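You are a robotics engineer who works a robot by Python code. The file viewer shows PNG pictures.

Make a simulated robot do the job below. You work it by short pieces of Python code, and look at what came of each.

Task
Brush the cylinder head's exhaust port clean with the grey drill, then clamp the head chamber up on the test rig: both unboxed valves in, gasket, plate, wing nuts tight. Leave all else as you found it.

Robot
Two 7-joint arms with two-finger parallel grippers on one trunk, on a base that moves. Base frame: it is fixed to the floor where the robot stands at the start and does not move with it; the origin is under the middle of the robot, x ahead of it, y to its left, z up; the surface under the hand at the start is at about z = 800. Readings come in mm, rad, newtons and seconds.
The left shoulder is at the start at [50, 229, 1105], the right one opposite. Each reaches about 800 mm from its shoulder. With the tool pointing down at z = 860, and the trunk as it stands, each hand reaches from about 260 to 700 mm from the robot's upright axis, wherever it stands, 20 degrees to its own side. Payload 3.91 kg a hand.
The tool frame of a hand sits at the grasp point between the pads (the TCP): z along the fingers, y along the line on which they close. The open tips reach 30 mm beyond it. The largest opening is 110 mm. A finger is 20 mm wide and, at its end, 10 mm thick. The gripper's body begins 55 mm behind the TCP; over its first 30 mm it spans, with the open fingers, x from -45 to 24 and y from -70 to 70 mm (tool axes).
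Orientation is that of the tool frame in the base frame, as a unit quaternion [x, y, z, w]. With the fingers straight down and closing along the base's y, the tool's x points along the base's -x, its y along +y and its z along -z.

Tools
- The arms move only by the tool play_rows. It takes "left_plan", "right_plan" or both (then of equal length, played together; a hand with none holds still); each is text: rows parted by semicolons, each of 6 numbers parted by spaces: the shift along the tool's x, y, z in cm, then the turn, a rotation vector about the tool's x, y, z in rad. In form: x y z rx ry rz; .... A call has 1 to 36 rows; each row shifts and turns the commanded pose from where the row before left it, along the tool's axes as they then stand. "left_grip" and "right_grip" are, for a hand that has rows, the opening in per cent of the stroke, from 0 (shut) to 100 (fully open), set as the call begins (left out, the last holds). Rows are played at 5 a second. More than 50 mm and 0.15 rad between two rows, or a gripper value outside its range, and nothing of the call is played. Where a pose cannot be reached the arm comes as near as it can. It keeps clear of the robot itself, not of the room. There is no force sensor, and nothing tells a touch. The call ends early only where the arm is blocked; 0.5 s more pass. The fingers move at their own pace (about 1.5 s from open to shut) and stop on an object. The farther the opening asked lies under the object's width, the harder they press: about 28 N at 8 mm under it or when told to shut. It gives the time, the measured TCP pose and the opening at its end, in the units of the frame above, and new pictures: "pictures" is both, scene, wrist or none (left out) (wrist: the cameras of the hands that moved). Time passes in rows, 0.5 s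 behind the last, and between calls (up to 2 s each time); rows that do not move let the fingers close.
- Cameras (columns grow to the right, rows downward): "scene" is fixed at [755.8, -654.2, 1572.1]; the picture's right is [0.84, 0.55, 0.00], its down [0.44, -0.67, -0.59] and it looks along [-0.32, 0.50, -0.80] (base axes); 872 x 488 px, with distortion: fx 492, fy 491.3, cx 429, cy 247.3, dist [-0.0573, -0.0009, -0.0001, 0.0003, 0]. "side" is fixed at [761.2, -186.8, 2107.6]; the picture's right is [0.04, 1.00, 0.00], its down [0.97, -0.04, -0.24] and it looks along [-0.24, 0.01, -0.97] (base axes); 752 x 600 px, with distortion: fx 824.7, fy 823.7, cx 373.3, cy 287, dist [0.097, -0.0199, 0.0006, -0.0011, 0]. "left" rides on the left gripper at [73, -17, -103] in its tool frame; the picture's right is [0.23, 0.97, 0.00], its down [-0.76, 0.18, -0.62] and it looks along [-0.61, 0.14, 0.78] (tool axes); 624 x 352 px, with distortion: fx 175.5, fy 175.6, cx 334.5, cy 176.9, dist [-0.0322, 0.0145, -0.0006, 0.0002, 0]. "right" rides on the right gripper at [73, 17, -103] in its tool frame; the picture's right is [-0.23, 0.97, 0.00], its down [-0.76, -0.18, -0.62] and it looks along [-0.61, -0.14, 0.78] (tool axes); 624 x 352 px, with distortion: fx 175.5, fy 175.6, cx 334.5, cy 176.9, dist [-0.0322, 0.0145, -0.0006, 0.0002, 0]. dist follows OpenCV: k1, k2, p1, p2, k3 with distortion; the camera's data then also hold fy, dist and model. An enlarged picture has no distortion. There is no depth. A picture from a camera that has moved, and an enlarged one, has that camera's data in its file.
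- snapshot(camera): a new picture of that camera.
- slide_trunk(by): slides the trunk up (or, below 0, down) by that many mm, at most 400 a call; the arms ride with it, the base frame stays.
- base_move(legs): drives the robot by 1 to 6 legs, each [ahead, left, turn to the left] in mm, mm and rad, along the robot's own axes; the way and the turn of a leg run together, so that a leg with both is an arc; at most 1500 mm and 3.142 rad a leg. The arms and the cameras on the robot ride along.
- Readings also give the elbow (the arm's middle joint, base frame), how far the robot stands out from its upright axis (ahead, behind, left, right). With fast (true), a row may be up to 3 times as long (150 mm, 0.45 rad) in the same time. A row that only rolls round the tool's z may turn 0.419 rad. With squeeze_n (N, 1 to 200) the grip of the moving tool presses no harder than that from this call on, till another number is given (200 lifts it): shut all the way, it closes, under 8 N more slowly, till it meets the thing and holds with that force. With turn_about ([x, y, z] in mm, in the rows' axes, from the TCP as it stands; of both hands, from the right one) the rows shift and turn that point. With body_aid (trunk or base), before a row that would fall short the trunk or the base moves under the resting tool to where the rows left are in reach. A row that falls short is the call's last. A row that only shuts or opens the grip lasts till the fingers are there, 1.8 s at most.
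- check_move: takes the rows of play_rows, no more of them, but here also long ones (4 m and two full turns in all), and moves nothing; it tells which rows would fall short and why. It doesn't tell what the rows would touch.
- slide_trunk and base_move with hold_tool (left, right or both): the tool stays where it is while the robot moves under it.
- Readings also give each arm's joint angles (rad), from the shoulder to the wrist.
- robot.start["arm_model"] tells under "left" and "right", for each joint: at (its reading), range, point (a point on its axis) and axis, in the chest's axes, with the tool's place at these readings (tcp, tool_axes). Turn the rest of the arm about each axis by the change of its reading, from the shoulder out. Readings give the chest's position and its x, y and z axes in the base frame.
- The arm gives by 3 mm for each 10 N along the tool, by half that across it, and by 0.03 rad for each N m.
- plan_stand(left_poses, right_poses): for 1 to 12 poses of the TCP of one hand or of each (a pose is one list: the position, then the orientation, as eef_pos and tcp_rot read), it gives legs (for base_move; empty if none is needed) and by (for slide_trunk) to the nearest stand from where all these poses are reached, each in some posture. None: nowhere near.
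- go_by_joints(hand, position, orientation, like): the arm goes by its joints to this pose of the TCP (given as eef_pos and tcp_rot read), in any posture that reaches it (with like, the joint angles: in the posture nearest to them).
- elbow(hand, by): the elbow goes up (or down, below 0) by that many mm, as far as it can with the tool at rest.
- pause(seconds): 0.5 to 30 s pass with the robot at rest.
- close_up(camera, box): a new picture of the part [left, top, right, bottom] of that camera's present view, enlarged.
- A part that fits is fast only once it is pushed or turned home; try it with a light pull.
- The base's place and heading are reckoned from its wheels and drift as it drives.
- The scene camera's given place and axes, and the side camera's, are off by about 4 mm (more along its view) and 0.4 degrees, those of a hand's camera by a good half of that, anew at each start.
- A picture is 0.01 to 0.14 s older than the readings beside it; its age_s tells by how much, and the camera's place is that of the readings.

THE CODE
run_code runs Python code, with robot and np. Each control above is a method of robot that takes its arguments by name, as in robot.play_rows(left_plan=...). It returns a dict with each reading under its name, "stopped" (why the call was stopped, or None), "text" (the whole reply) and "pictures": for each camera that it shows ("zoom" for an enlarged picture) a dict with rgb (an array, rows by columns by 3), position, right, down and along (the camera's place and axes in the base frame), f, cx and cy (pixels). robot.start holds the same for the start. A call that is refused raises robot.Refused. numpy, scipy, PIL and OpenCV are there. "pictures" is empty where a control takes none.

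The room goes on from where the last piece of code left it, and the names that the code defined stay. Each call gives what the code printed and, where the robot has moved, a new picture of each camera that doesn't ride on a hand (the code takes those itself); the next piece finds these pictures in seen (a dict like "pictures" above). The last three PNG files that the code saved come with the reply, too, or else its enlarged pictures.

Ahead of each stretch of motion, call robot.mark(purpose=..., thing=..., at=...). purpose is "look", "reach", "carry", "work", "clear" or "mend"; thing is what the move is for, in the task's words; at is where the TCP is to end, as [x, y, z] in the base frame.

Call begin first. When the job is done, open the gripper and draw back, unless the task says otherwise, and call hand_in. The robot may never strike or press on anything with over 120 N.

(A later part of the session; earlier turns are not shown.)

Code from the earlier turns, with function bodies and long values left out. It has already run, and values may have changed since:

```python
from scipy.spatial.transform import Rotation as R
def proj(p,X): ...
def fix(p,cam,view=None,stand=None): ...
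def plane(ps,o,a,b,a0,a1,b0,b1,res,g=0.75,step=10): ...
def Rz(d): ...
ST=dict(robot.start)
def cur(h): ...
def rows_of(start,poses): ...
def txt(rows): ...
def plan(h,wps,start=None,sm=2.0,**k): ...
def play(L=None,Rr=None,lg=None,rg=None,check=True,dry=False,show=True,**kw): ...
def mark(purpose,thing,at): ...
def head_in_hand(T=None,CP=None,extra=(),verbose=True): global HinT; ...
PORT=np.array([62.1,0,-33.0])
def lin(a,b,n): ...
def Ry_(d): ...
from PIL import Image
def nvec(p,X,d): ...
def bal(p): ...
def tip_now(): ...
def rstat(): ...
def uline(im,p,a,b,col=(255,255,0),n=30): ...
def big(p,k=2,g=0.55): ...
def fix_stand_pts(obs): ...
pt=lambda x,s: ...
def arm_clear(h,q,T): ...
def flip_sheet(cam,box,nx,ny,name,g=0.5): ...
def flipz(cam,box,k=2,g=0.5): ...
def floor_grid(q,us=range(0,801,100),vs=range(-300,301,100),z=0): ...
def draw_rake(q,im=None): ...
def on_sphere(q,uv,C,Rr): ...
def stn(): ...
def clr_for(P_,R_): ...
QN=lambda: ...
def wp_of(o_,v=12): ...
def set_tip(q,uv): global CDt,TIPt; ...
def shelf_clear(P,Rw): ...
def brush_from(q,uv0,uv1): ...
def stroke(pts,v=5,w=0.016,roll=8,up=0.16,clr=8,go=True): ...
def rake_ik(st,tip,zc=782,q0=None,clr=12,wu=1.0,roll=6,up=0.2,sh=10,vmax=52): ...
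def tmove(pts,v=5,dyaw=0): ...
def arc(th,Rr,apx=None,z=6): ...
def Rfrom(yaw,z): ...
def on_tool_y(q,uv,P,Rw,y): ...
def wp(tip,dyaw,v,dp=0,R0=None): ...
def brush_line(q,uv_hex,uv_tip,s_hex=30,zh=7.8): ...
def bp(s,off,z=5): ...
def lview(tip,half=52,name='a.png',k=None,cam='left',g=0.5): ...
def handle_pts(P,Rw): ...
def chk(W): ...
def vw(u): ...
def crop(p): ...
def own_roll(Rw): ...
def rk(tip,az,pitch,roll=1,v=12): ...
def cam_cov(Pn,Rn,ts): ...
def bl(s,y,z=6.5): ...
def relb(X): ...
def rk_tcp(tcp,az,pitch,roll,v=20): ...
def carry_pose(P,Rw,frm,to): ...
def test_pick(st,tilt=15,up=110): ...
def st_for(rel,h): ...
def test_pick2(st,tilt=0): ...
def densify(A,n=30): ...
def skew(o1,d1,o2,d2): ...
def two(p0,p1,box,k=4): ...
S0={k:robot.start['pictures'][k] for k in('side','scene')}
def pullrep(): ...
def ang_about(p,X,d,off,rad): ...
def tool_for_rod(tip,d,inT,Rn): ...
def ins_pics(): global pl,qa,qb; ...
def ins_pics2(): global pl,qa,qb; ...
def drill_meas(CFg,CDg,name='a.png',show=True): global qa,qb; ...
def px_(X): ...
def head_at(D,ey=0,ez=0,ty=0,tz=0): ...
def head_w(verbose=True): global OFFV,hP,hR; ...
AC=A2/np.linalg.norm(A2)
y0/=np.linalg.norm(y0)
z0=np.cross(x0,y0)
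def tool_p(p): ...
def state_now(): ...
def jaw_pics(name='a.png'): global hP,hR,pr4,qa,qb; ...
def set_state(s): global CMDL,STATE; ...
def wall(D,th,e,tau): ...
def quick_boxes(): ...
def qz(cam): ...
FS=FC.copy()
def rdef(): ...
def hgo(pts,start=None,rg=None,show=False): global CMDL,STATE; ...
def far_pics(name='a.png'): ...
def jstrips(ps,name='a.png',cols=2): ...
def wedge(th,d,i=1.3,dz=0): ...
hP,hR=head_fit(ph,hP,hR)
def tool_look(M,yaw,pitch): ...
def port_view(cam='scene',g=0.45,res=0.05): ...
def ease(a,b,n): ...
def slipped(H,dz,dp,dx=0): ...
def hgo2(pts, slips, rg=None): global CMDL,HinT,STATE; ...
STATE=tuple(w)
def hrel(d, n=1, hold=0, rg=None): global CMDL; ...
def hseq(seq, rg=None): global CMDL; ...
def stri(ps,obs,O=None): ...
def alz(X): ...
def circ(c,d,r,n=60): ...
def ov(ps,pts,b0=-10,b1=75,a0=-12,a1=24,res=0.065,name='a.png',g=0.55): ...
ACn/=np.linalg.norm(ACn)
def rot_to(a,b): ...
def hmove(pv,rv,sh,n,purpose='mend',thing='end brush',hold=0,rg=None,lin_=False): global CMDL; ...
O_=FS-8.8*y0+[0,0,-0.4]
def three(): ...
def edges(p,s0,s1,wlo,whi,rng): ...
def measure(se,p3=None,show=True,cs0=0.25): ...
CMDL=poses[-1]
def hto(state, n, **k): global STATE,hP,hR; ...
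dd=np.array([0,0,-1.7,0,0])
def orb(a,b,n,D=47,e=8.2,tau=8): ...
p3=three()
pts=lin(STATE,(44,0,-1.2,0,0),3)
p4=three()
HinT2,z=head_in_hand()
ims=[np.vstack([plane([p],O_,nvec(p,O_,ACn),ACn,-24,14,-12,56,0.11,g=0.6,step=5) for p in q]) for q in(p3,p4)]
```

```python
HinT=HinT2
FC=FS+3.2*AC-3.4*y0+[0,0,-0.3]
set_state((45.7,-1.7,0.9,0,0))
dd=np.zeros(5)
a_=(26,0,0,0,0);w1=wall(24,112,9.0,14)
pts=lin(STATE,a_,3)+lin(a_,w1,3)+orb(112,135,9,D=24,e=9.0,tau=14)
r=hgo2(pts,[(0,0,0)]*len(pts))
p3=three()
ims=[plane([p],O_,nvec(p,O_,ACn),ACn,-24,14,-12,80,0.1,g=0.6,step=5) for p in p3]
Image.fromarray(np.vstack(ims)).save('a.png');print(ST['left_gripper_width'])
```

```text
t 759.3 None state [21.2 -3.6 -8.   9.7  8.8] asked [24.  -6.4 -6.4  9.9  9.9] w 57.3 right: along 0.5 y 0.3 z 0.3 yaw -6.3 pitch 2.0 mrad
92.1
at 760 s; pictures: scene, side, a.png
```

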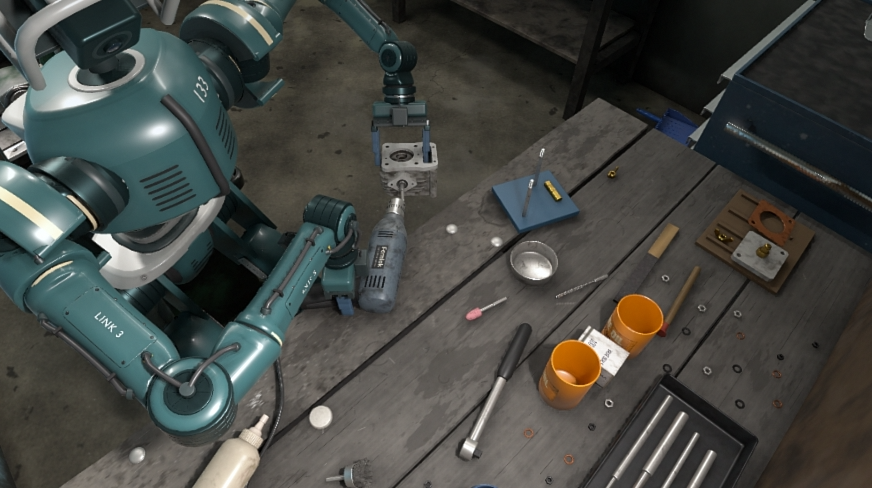

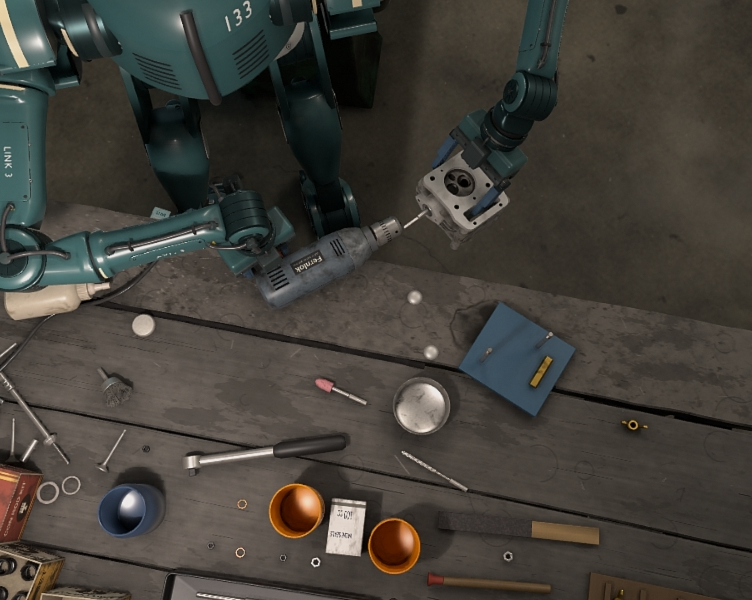

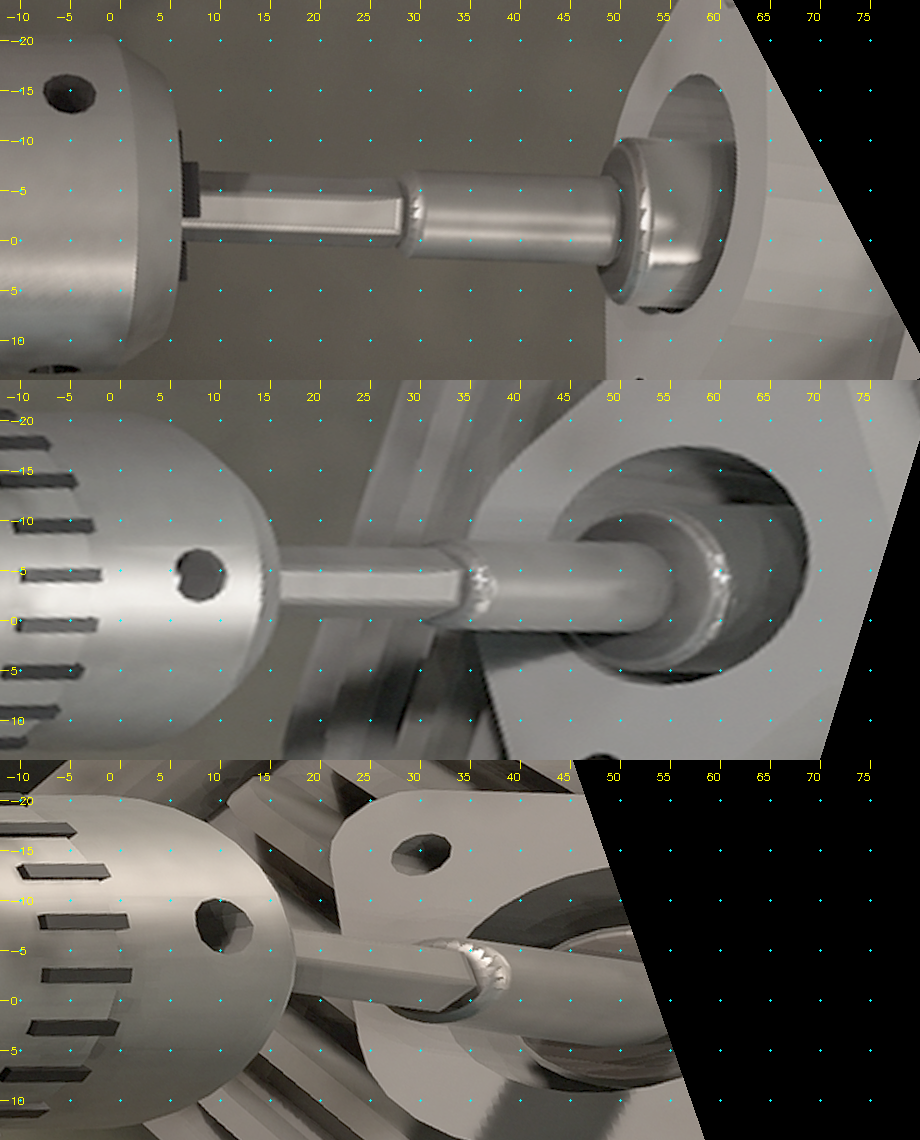

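```python
pts=lin(STATE,(29,-1.0,0.5,0,2),3)
r=hgo2(pts,[(0,0,0)]*len(pts),rg=65)
p3=three()
ims=[plane([p],O_,nvec(p,O_,ACn),ACn,-24,14,-12,70,0.1,g=0.6,step=5) for p in p3]
Image.fromarray(np.vstack(ims)).save('a.png');print(ST['left_gripper_width'])
```

```text
t 761.2 None state [25.7  0.7  0.5 -0.3  1.2] asked [29.  -1.   0.5  0.   2. ] w 65.6 right: along 2.1 y -0.5 z 0.9 yaw 0.0 pitch 4.0 mrad
92.1
at 762 s; pictures: scene, side, a.png
```

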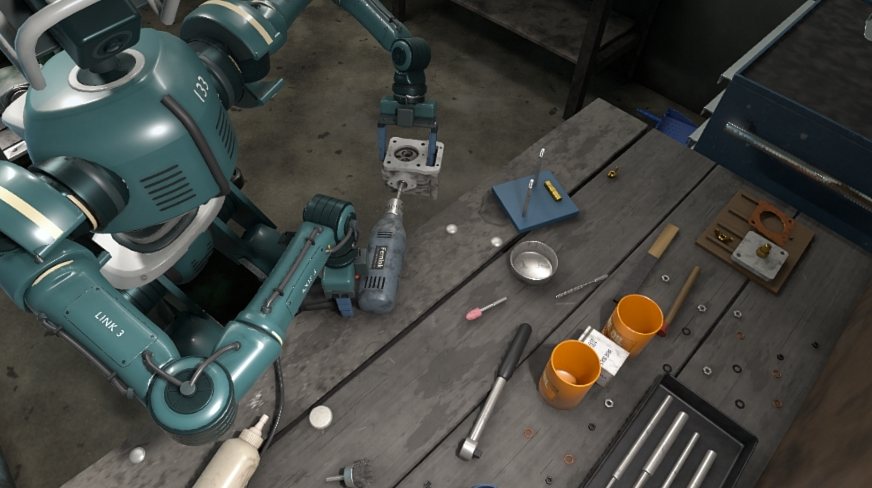

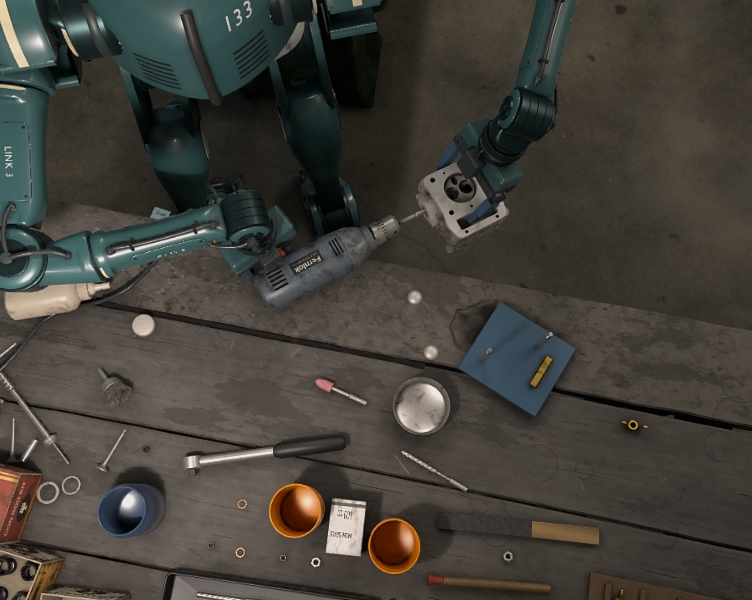

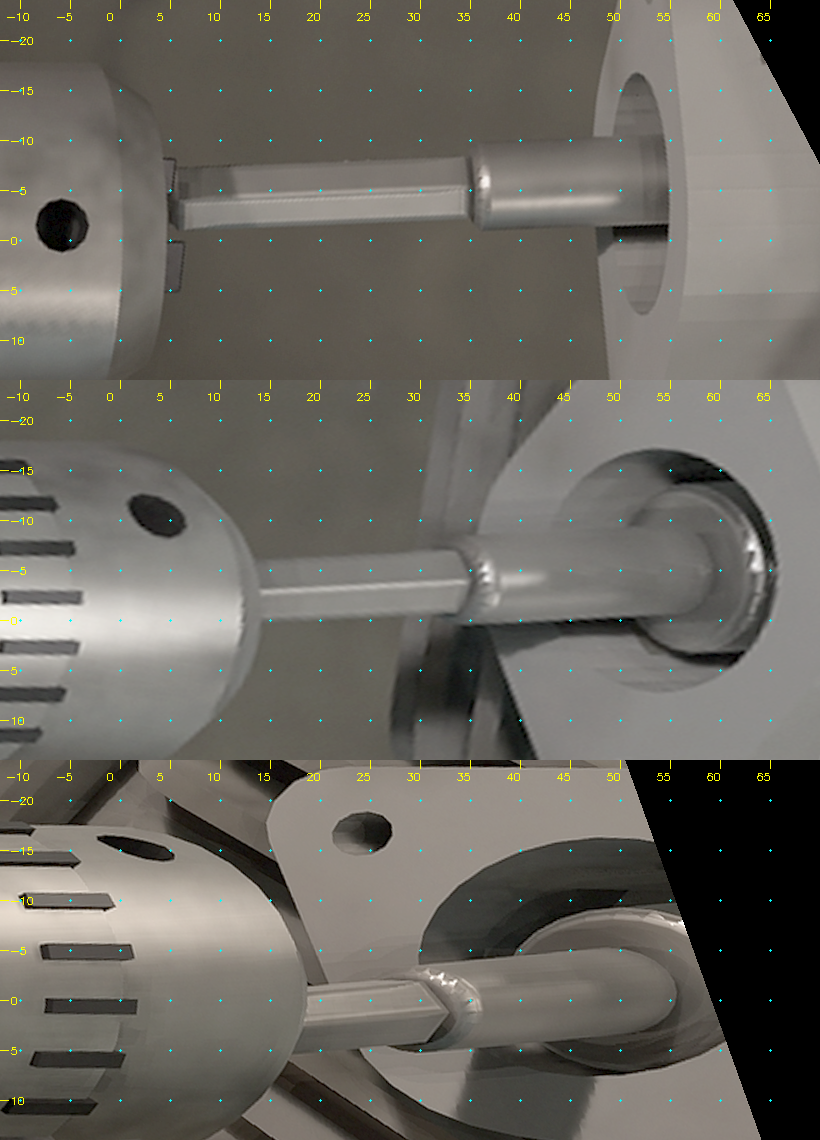

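```python
Ee=O_+ACn*5.5+2.7*y0+[0,0,-6.0]
d=ACn+y0*0.055+z0*0.105;d/=np.linalg.norm(d);rv=rot_to(d,ACn)
P,Rw=CMDL;poses=[]
for f,g in((0.7,0),(1,0.3),(1,0.75),(1,1)):
    Q=R.from_rotvec(rv*g).as_matrix();poses.append((Ee+Q@(P-Ee)+ACn*4.5*f+g*(-1.5*y0+np.array([0,0,7.5])),Q@Rw))
L=rows_of(CMDL,poses);mark('mend','end brush',poses[-1][0]);r=play(L,check=False,show=False);CMDL=poses[-1]
print('cur-cmd',alz(FS+cur('left')[0]-CMDL[0]))
e,sl=measure(9,cs0=-1.1)
```

```text
cur-cmd [ 2.89 -1.75 -0.85]
chuck (-0.56, 37.4) (-0.49, 33.88) 
 side [(13, (0.56, 6.16)), (24, (0.4, 6.24)), (34, (0.24, 6.24))] 
 right [(21.5, (-1.2, 6.36)), (27.8, (-0.78, 6.0)), (34, (-0.62, 6.0))]
end lat,z [1.07 2.58] slope deg [ 0.1 -3.5]
at 763 s; pictures: scene, side, a.png
```

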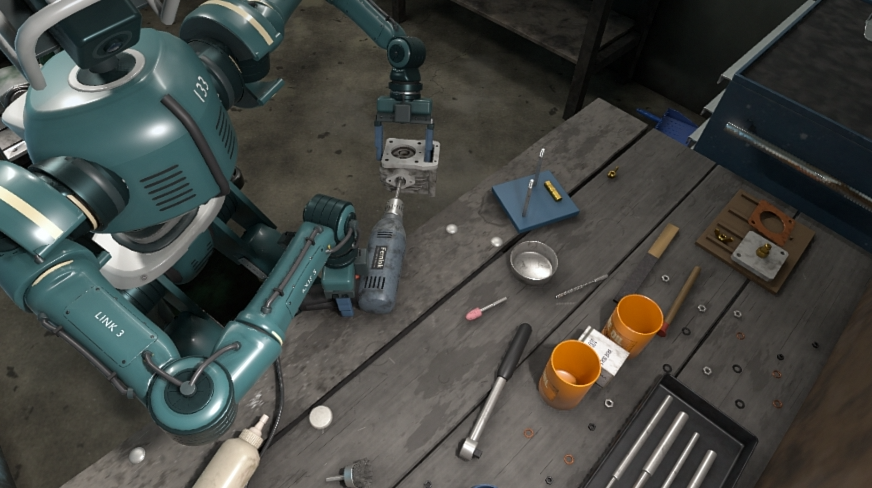

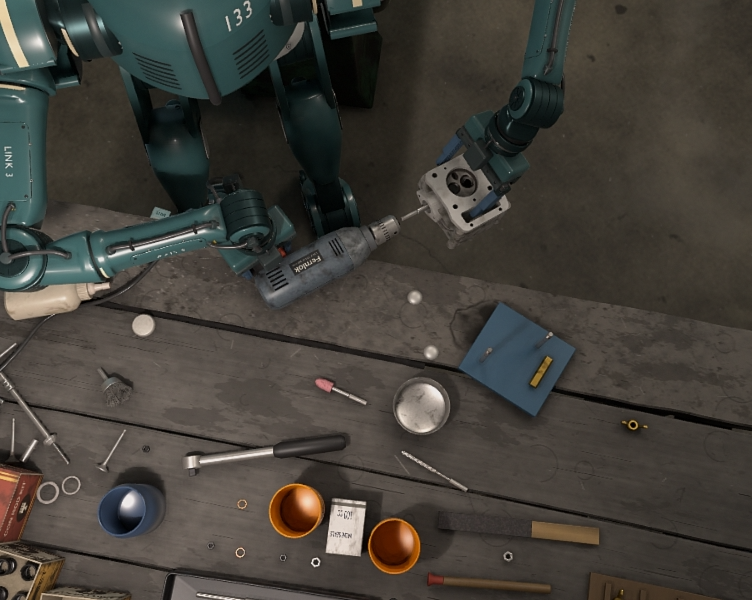

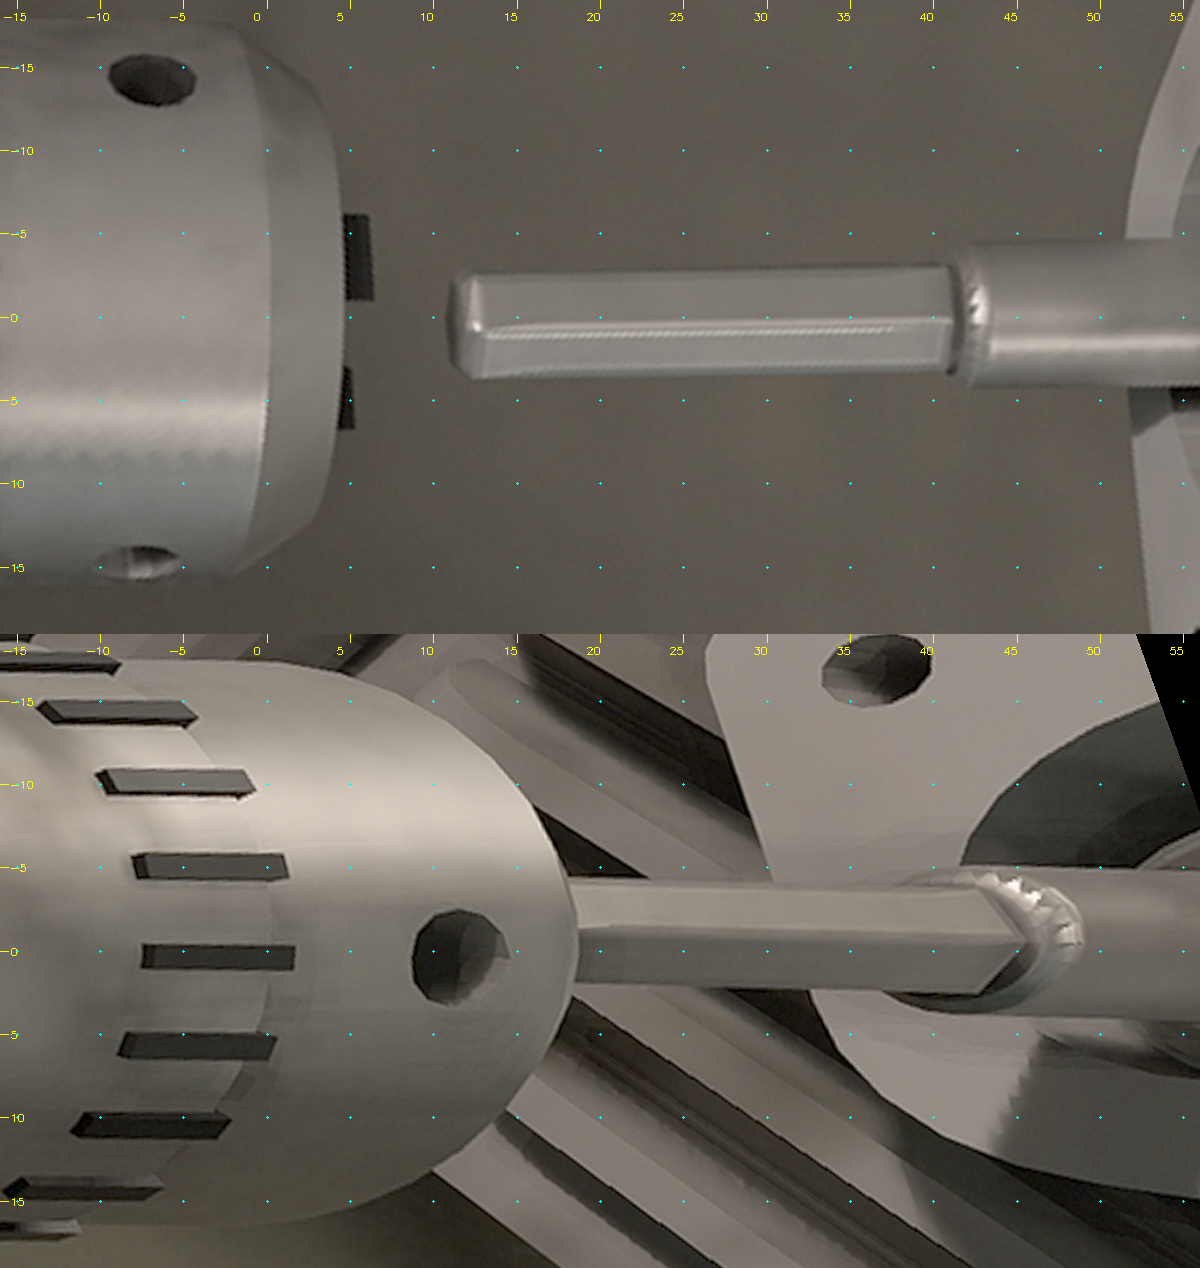

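```python
Ee=O_+ACn*11.5+0.0*y0+[0,0,2.0]
d=ACn+y0*0.01-z0*0.035;d/=np.linalg.norm(d)
r=hmove(Ee,rot_to(d,ACn),-ACn*5.0+0.7*y0+np.array([0,0,-1.9]),3)
e,sl=measure(7,cs0=-0.75)
```

```text
t 764.2 None cur-cmd [ 3.15 -2.66 -0.95] w 65.7
chuck (-1.0, 38.04) (-0.51, 33.92) 
 side [(11, (-0.84, 6.16)), (22, (-0.86, 6.2)), (32, (-0.86, 6.2))] 
 right [(21.5, (-0.48, 6.28)), (26.8, (-0.18, 6.0)), (32, (0.0, 6.2))]
end lat,z [-0.26  0.59] slope deg [ 0.7 -2.8]
at 764 s; pictures: scene, side, a.png
```

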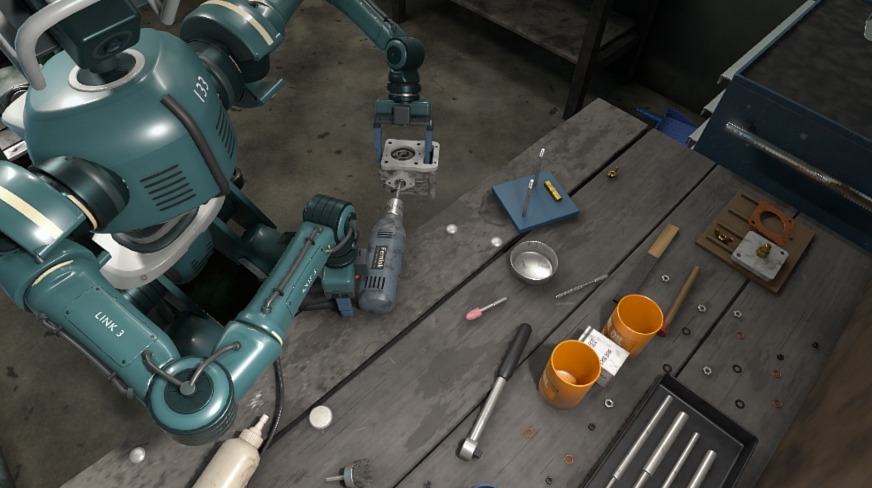

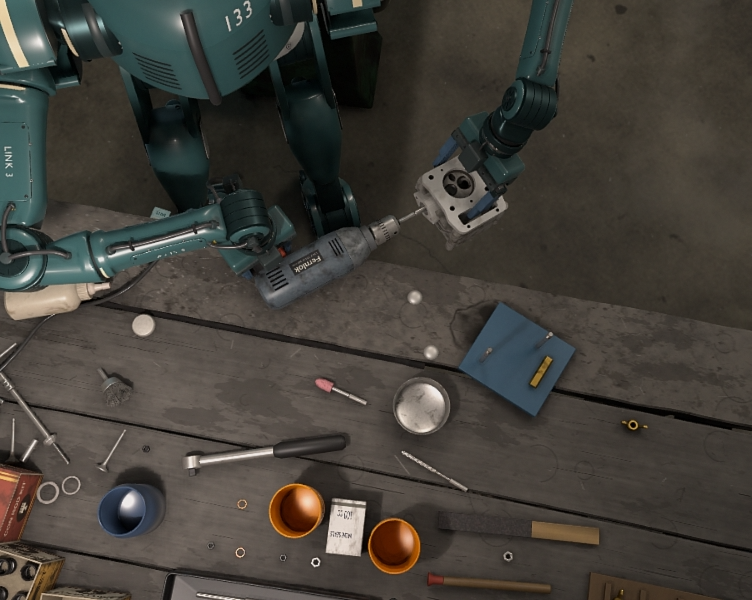

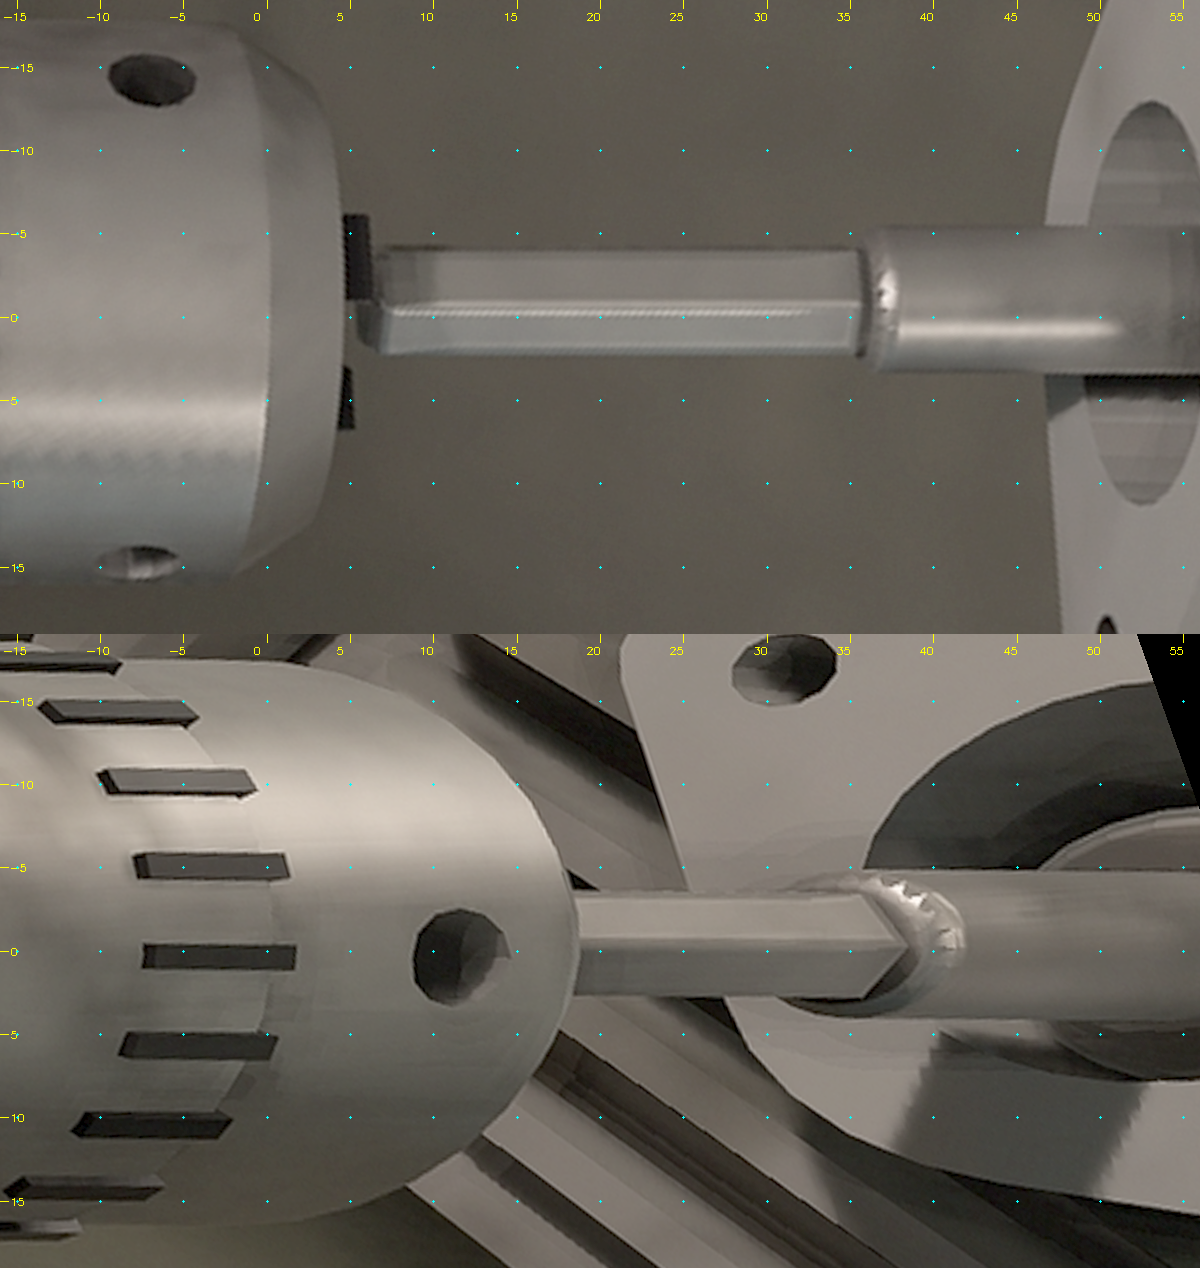

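```python
r=hmove(Ee,np.zeros(3),-ACn*6.8-0.1*y0,4,lin_=True)
e,sl=measure(4,cs0=-0.8)
```

```text
t 765.3 None cur-cmd [ 2.8  -2.86 -2.06] w 65.7
chuck (-1.0, 38.04) (-0.51, 33.92) 
 side [(9, (-0.44, 6.16)), (19, (-0.42, 6.2)), (29, (-0.36, 6.08))] 
 right [(21.5, (0.18, 6.0)), (25.2, (-0.14, 6.48)), (29, (-0.02, 6.4))]
end lat,z [ 0.6  -0.91] slope deg [-0.3  1.8]
at 765 s; pictures: scene, side, a.png
```

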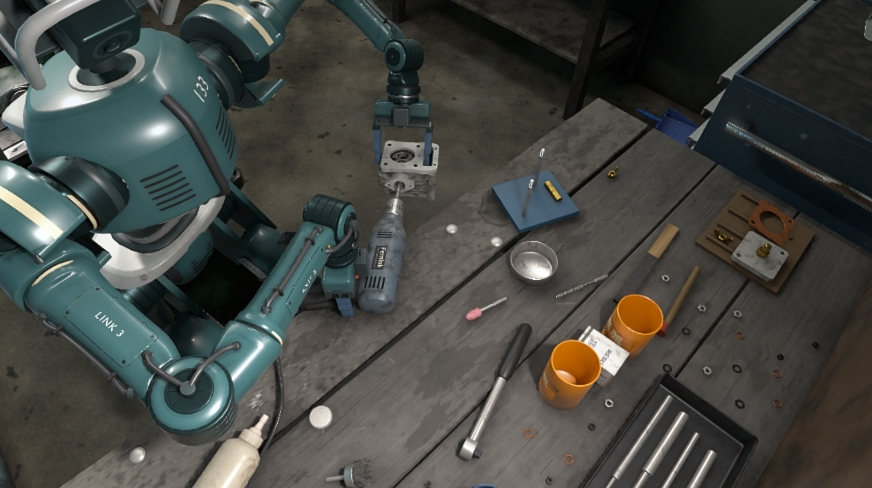

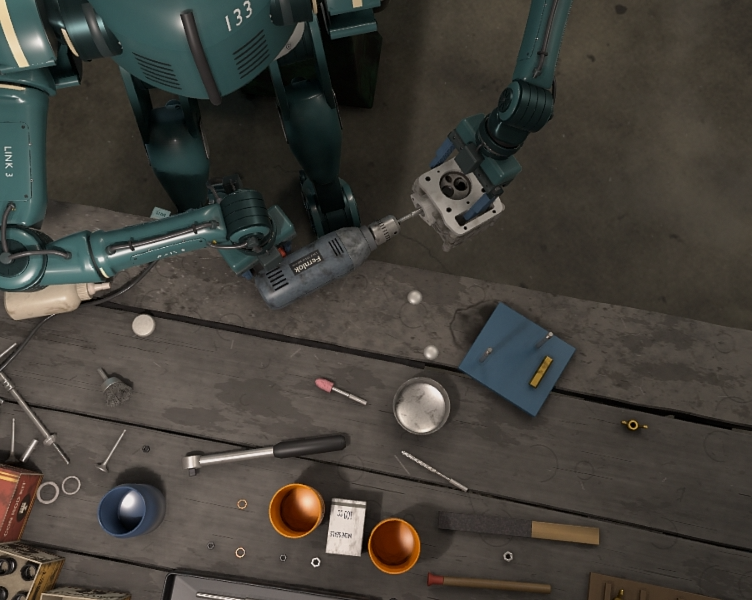

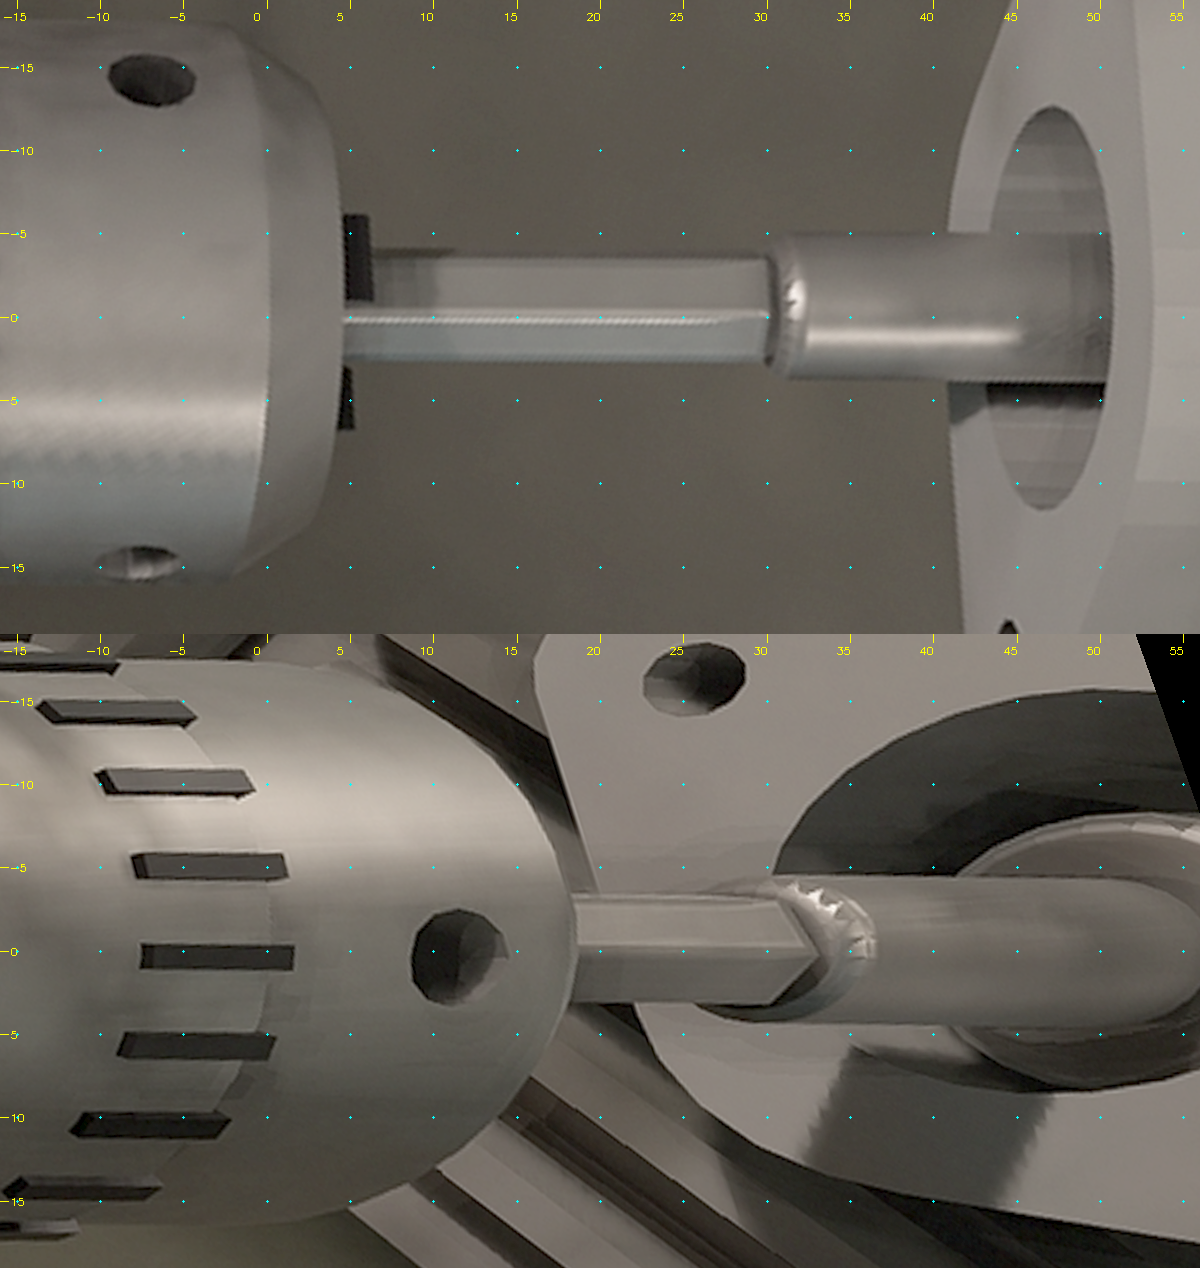

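```python
HinT,z=head_in_hand()
head_w()
FC=FS+2.6*AC-5.6*y0+[0,0,-0.3]
print(state_now().round(1),HinT[0],'mouth',alz(hP+hR@PORT))
r=hto((42,0,1.0,0,1.5),4,rg=59)
lag0=(cur('left')[0]-CMDL[0])@AC
r=hto((51.5,0,0.3,0,0.5),4,rg=59)
pb=three()
FC=FS+3.0*AC-4.2*y0+[0,0,-0.3]
r=hto((46.5,0,0,0,0),2,rg=0,purpose='work',thing='exhaust port',hold=1)
pc=three()
ims=[[plane([p],O_,nvec(p,O_,ACn),ACn,-22,14,-12,56,0.105,g=0.6,step=5) for p in (q[0],q[2])] for q in(pb,pc)]
Image.fromarray(np.vstack([np.hstack(i) for i in ims])).save('a.png')
```

```text
in-hand change [ 0.06 -0.01  0.04] [-0.12 -0.52 -0.04] 7
head [285.21 -38.84 858.09] [-60.51  -2.81   5.4 ] vs reading [-1.66  0.96  0.1 ] [-0.08 -0.19  0.07]
[33.  -4.4 -1.3  3.6  5.9] [-5.34  0.01  9.18] mouth [46.28  7.77  1.92]
t 766.5 None cur-cmd [ 2.5  -2.81 -1.95] w 60.9
t 767.9 None cur-cmd [ 4.04 -1.5  -0.97] w 61.3
t 769.5 None cur-cmd [ 3.16 -0.18 -2.4 ] w 57.2
at 770 s; pictures: scene, side, a.png
```

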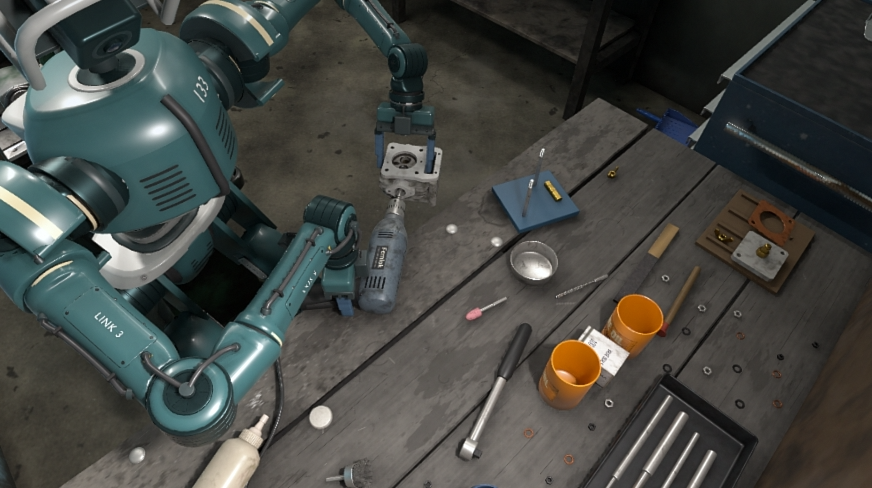

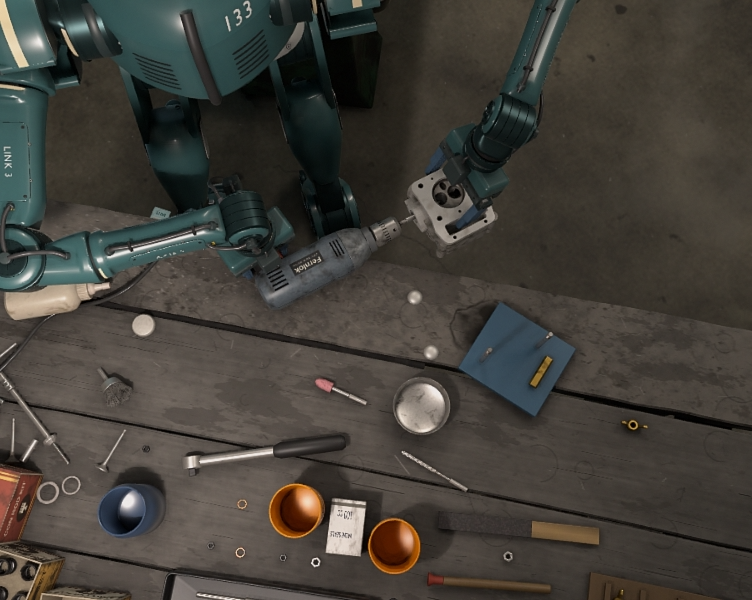

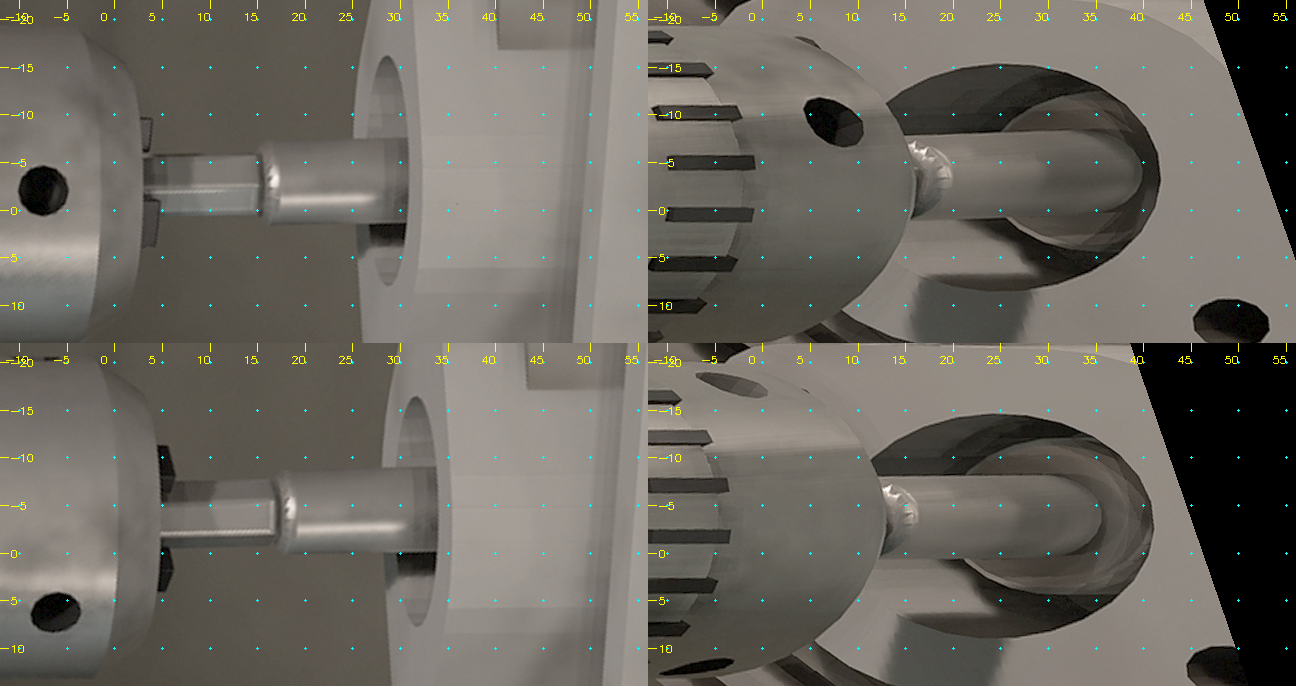

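```python
FC=FS+2.5*AC-4.8*y0+[0,0,-0.3]
set_state((46.8,0.2,-1.0,0,0))
dd=np.zeros(5)
pts=lin(STATE,wall(46,100,9.4,8.5),3)+orb(100,190,20,D=46,e=9.4,tau=8.5)
r=hgo2(pts,[(0,0,0)]*len(pts))
p3=three()
HinT2,z=head_in_hand()
ims=[plane([p],O_,nvec(p,O_,ACn),ACn,-24,14,-16,56,0.09,g=0.6,step=5) for p in p3]
Image.fromarray(np.vstack(ims)).save('a.png');print(ST['left_gripper_width'])
```

```text
t 775.5 None state [44.8 -0.8 -8.3 -1.5  8.2] asked [46.   1.6 -9.3 -1.5  8.4] w 57.2 right: along 0.5 y -0.5 z -0.4 yaw -19.0 pitch -1.7 mrad
in-hand change [ 0.05  0.01 -0.01] [0.09 0.27 0.02] 7
92.1
at 777 s; pictures: scene, side, a.png
```

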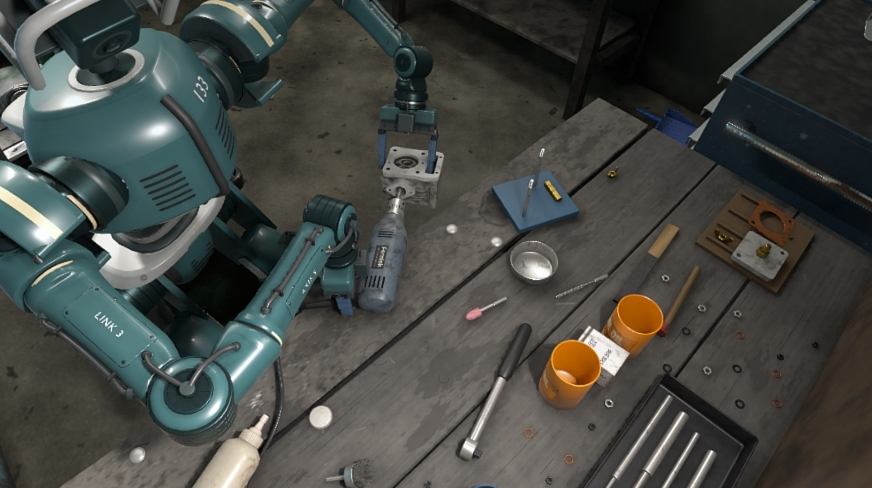

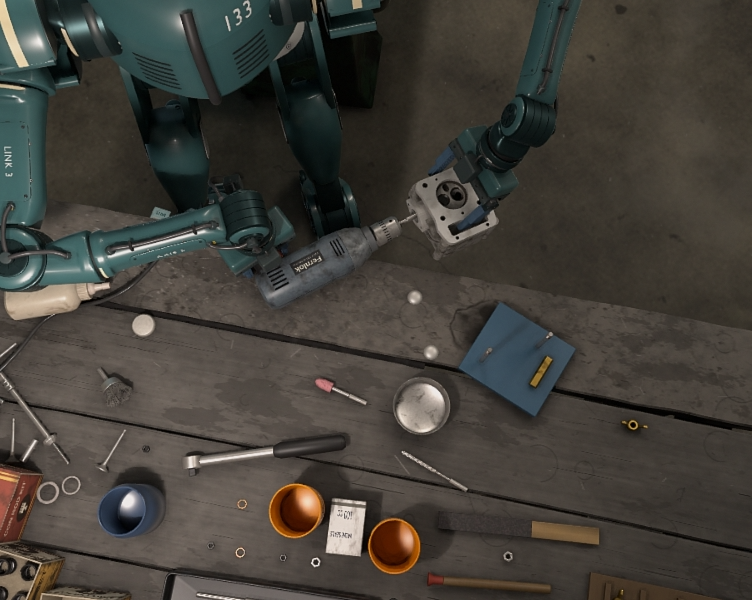

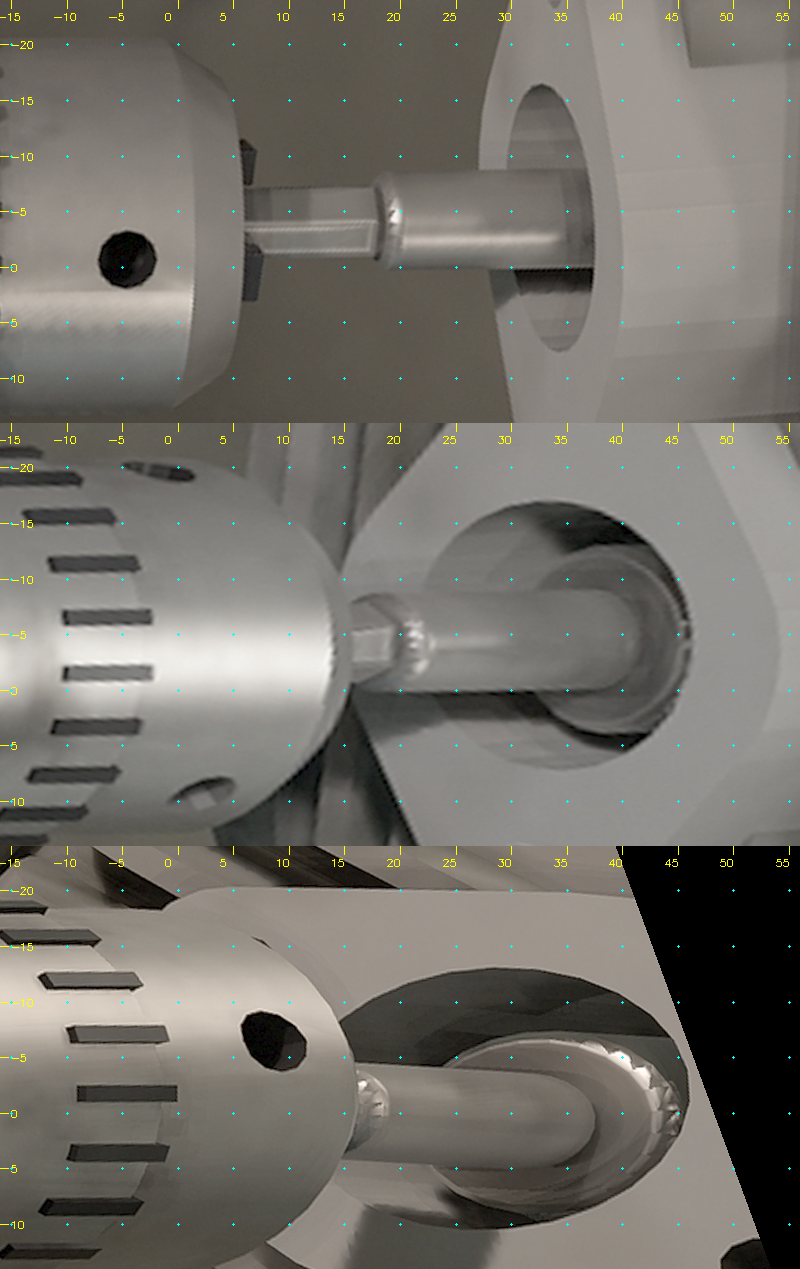

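```python
HinT=HinT2
pts=orb(190,295,24,D=46,e=10.0,tau=8.5)
pts+=lin(pts[-1],(46,0,0,0,0),3)
r=hgo2(pts,[(0,0,0)]*len(pts))
pb=three()
r=play(None,[np.zeros(6)]*4,rg=65,check=False,show=False)
pc=three()
HinT,z=head_in_hand()
ims=[[plane([p],O_,nvec(p,O_,ACn),ACn,-22,14,-12,56,0.105,g=0.6,step=5) for p in (q[0],q[2])] for q in(pb,pc)]
Image.fromarray(np.vstack([np.hstack(i) for i in ims])).save('a.png')
```

```text
t 782.8 None state [44.5 -0.1  1.4 -0.2 -0.3] asked [46.  0.  0.  0.  0.] w 57.4 right: along 0.4 y 1.0 z 0.1 yaw -4.4 pitch -5.4 mrad
in-hand change [-0.01 -0.    0.23] [-0.01  0.6   0.01] 7
at 786 s; pictures: scene, side, a.png
```

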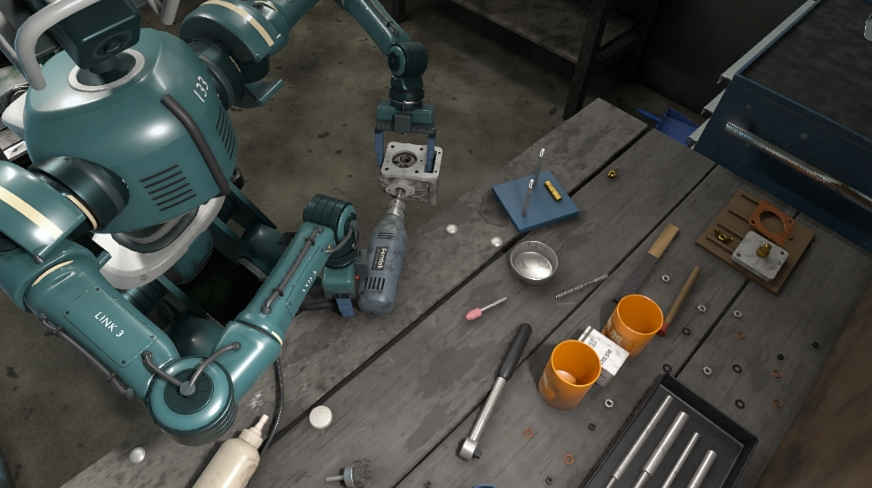

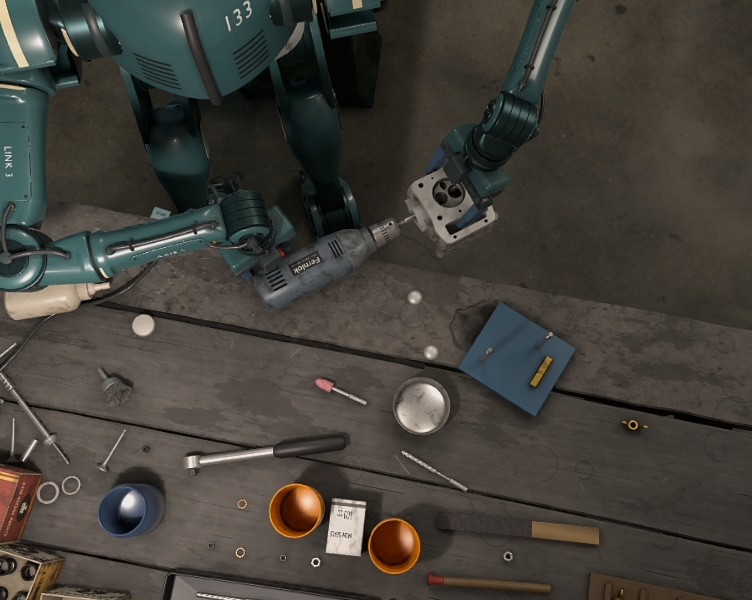

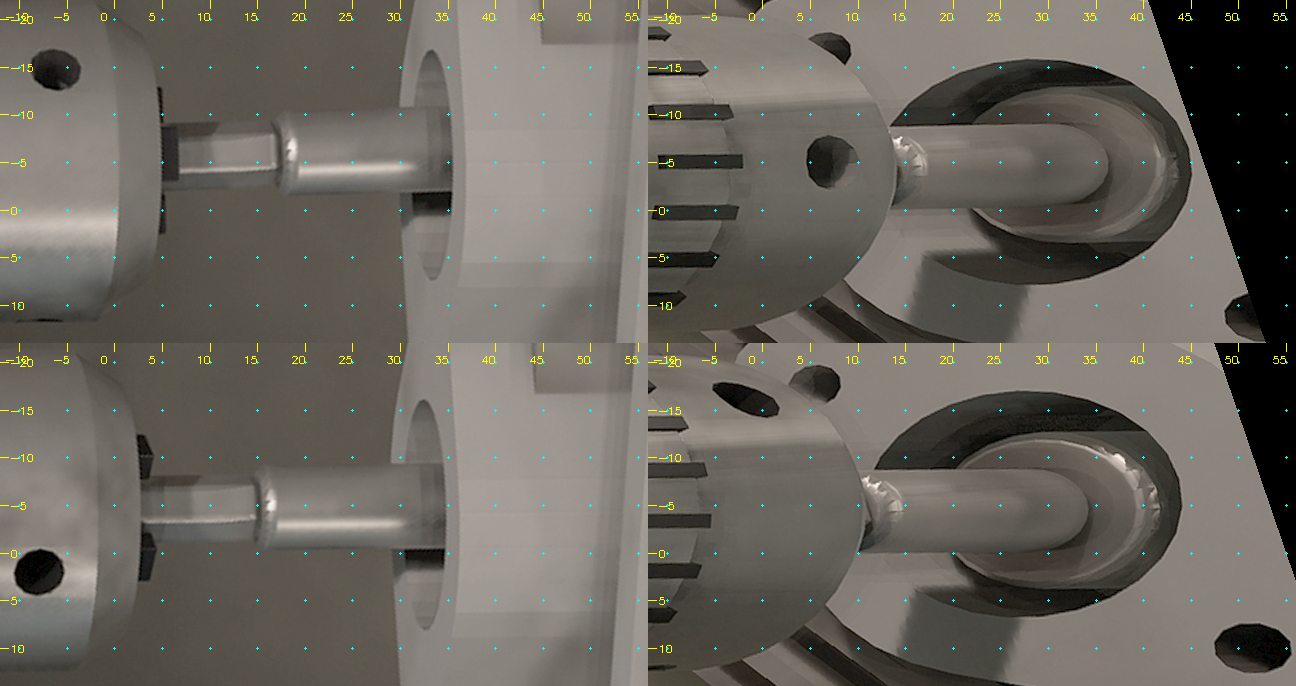

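```python
head_w()
SC=fix(S0['scene'],'scene')['position']
def look_pose(M,off=15,face=250):
    v=SC-M;v/=np.linalg.norm(v);az=np.degrees(np.arctan2(v[1],v[0]));el=np.degrees(np.arcsin(v[2]))
    want=np.array([np.cos(np.radians(off)),-np.sin(np.radians(off))*np.sin(np.radians(face)),np.sin(np.radians(off))*np.cos(np.radians(face))])
    from scipy.optimize import least_squares
    f=lambda a:(Rz(a[0])@Ry_(-a[1])).T@v-want
    a=least_squares(f,[az,el]).x;return a
T=cur('left')
for M in([430,-60,1130],[400,-40,1080],[450,-100,1150],[380,0,1100],[480,-60,1100]):
    M=np.array(M,float);a=look_pose(M);Pt,Rt=tool_look(M,*a)
    L=plan('left',[(T[0]+AC*66,None,16),(T[0]+AC*85+[0,0,50],None,30),(Pt,Rt,40)])
    print(M,a.round(1),Pt.round(0),proj(fix(S0['scene'],'scene'),[M]).round(0),len(L),robot.check_move(left_plan=txt(L))['text'][:200])
```

```text
head [299.33 -51.12 863.35] [-64.3    0.17  -0.34] vs reading [-0.94  0.79 -0.76] [-0.04 -0.32  0.11]
[ 430.  -60. 1130.] [-78.2  39.5] [ 415.   17. 1116.] [[463.  68.]] 15 every row is in reach
[ 400.  -40. 1080.] [-77.2  41.2] [ 383.   36. 1064.] [[452.  83.]] 14 every row is in reach
[ 450. -100. 1150.] [-78.2  40.1] [ 435.  -23. 1136.] [[462.  73.]] 15 every row is in reach
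[ 380.    0. 1100.] [-76.9  38.3] [ 363.   77. 1088.] [[455.  57.]] 14 every row is in reach
[ 480.  -60. 1100.] [-82.6  42.2] [ 471.   17. 1083.] [[490.  95.]] 15 every row is in reach
at 786 s; pictures: scene, side, 2170_zoom.png, 2171_zoom.png
```

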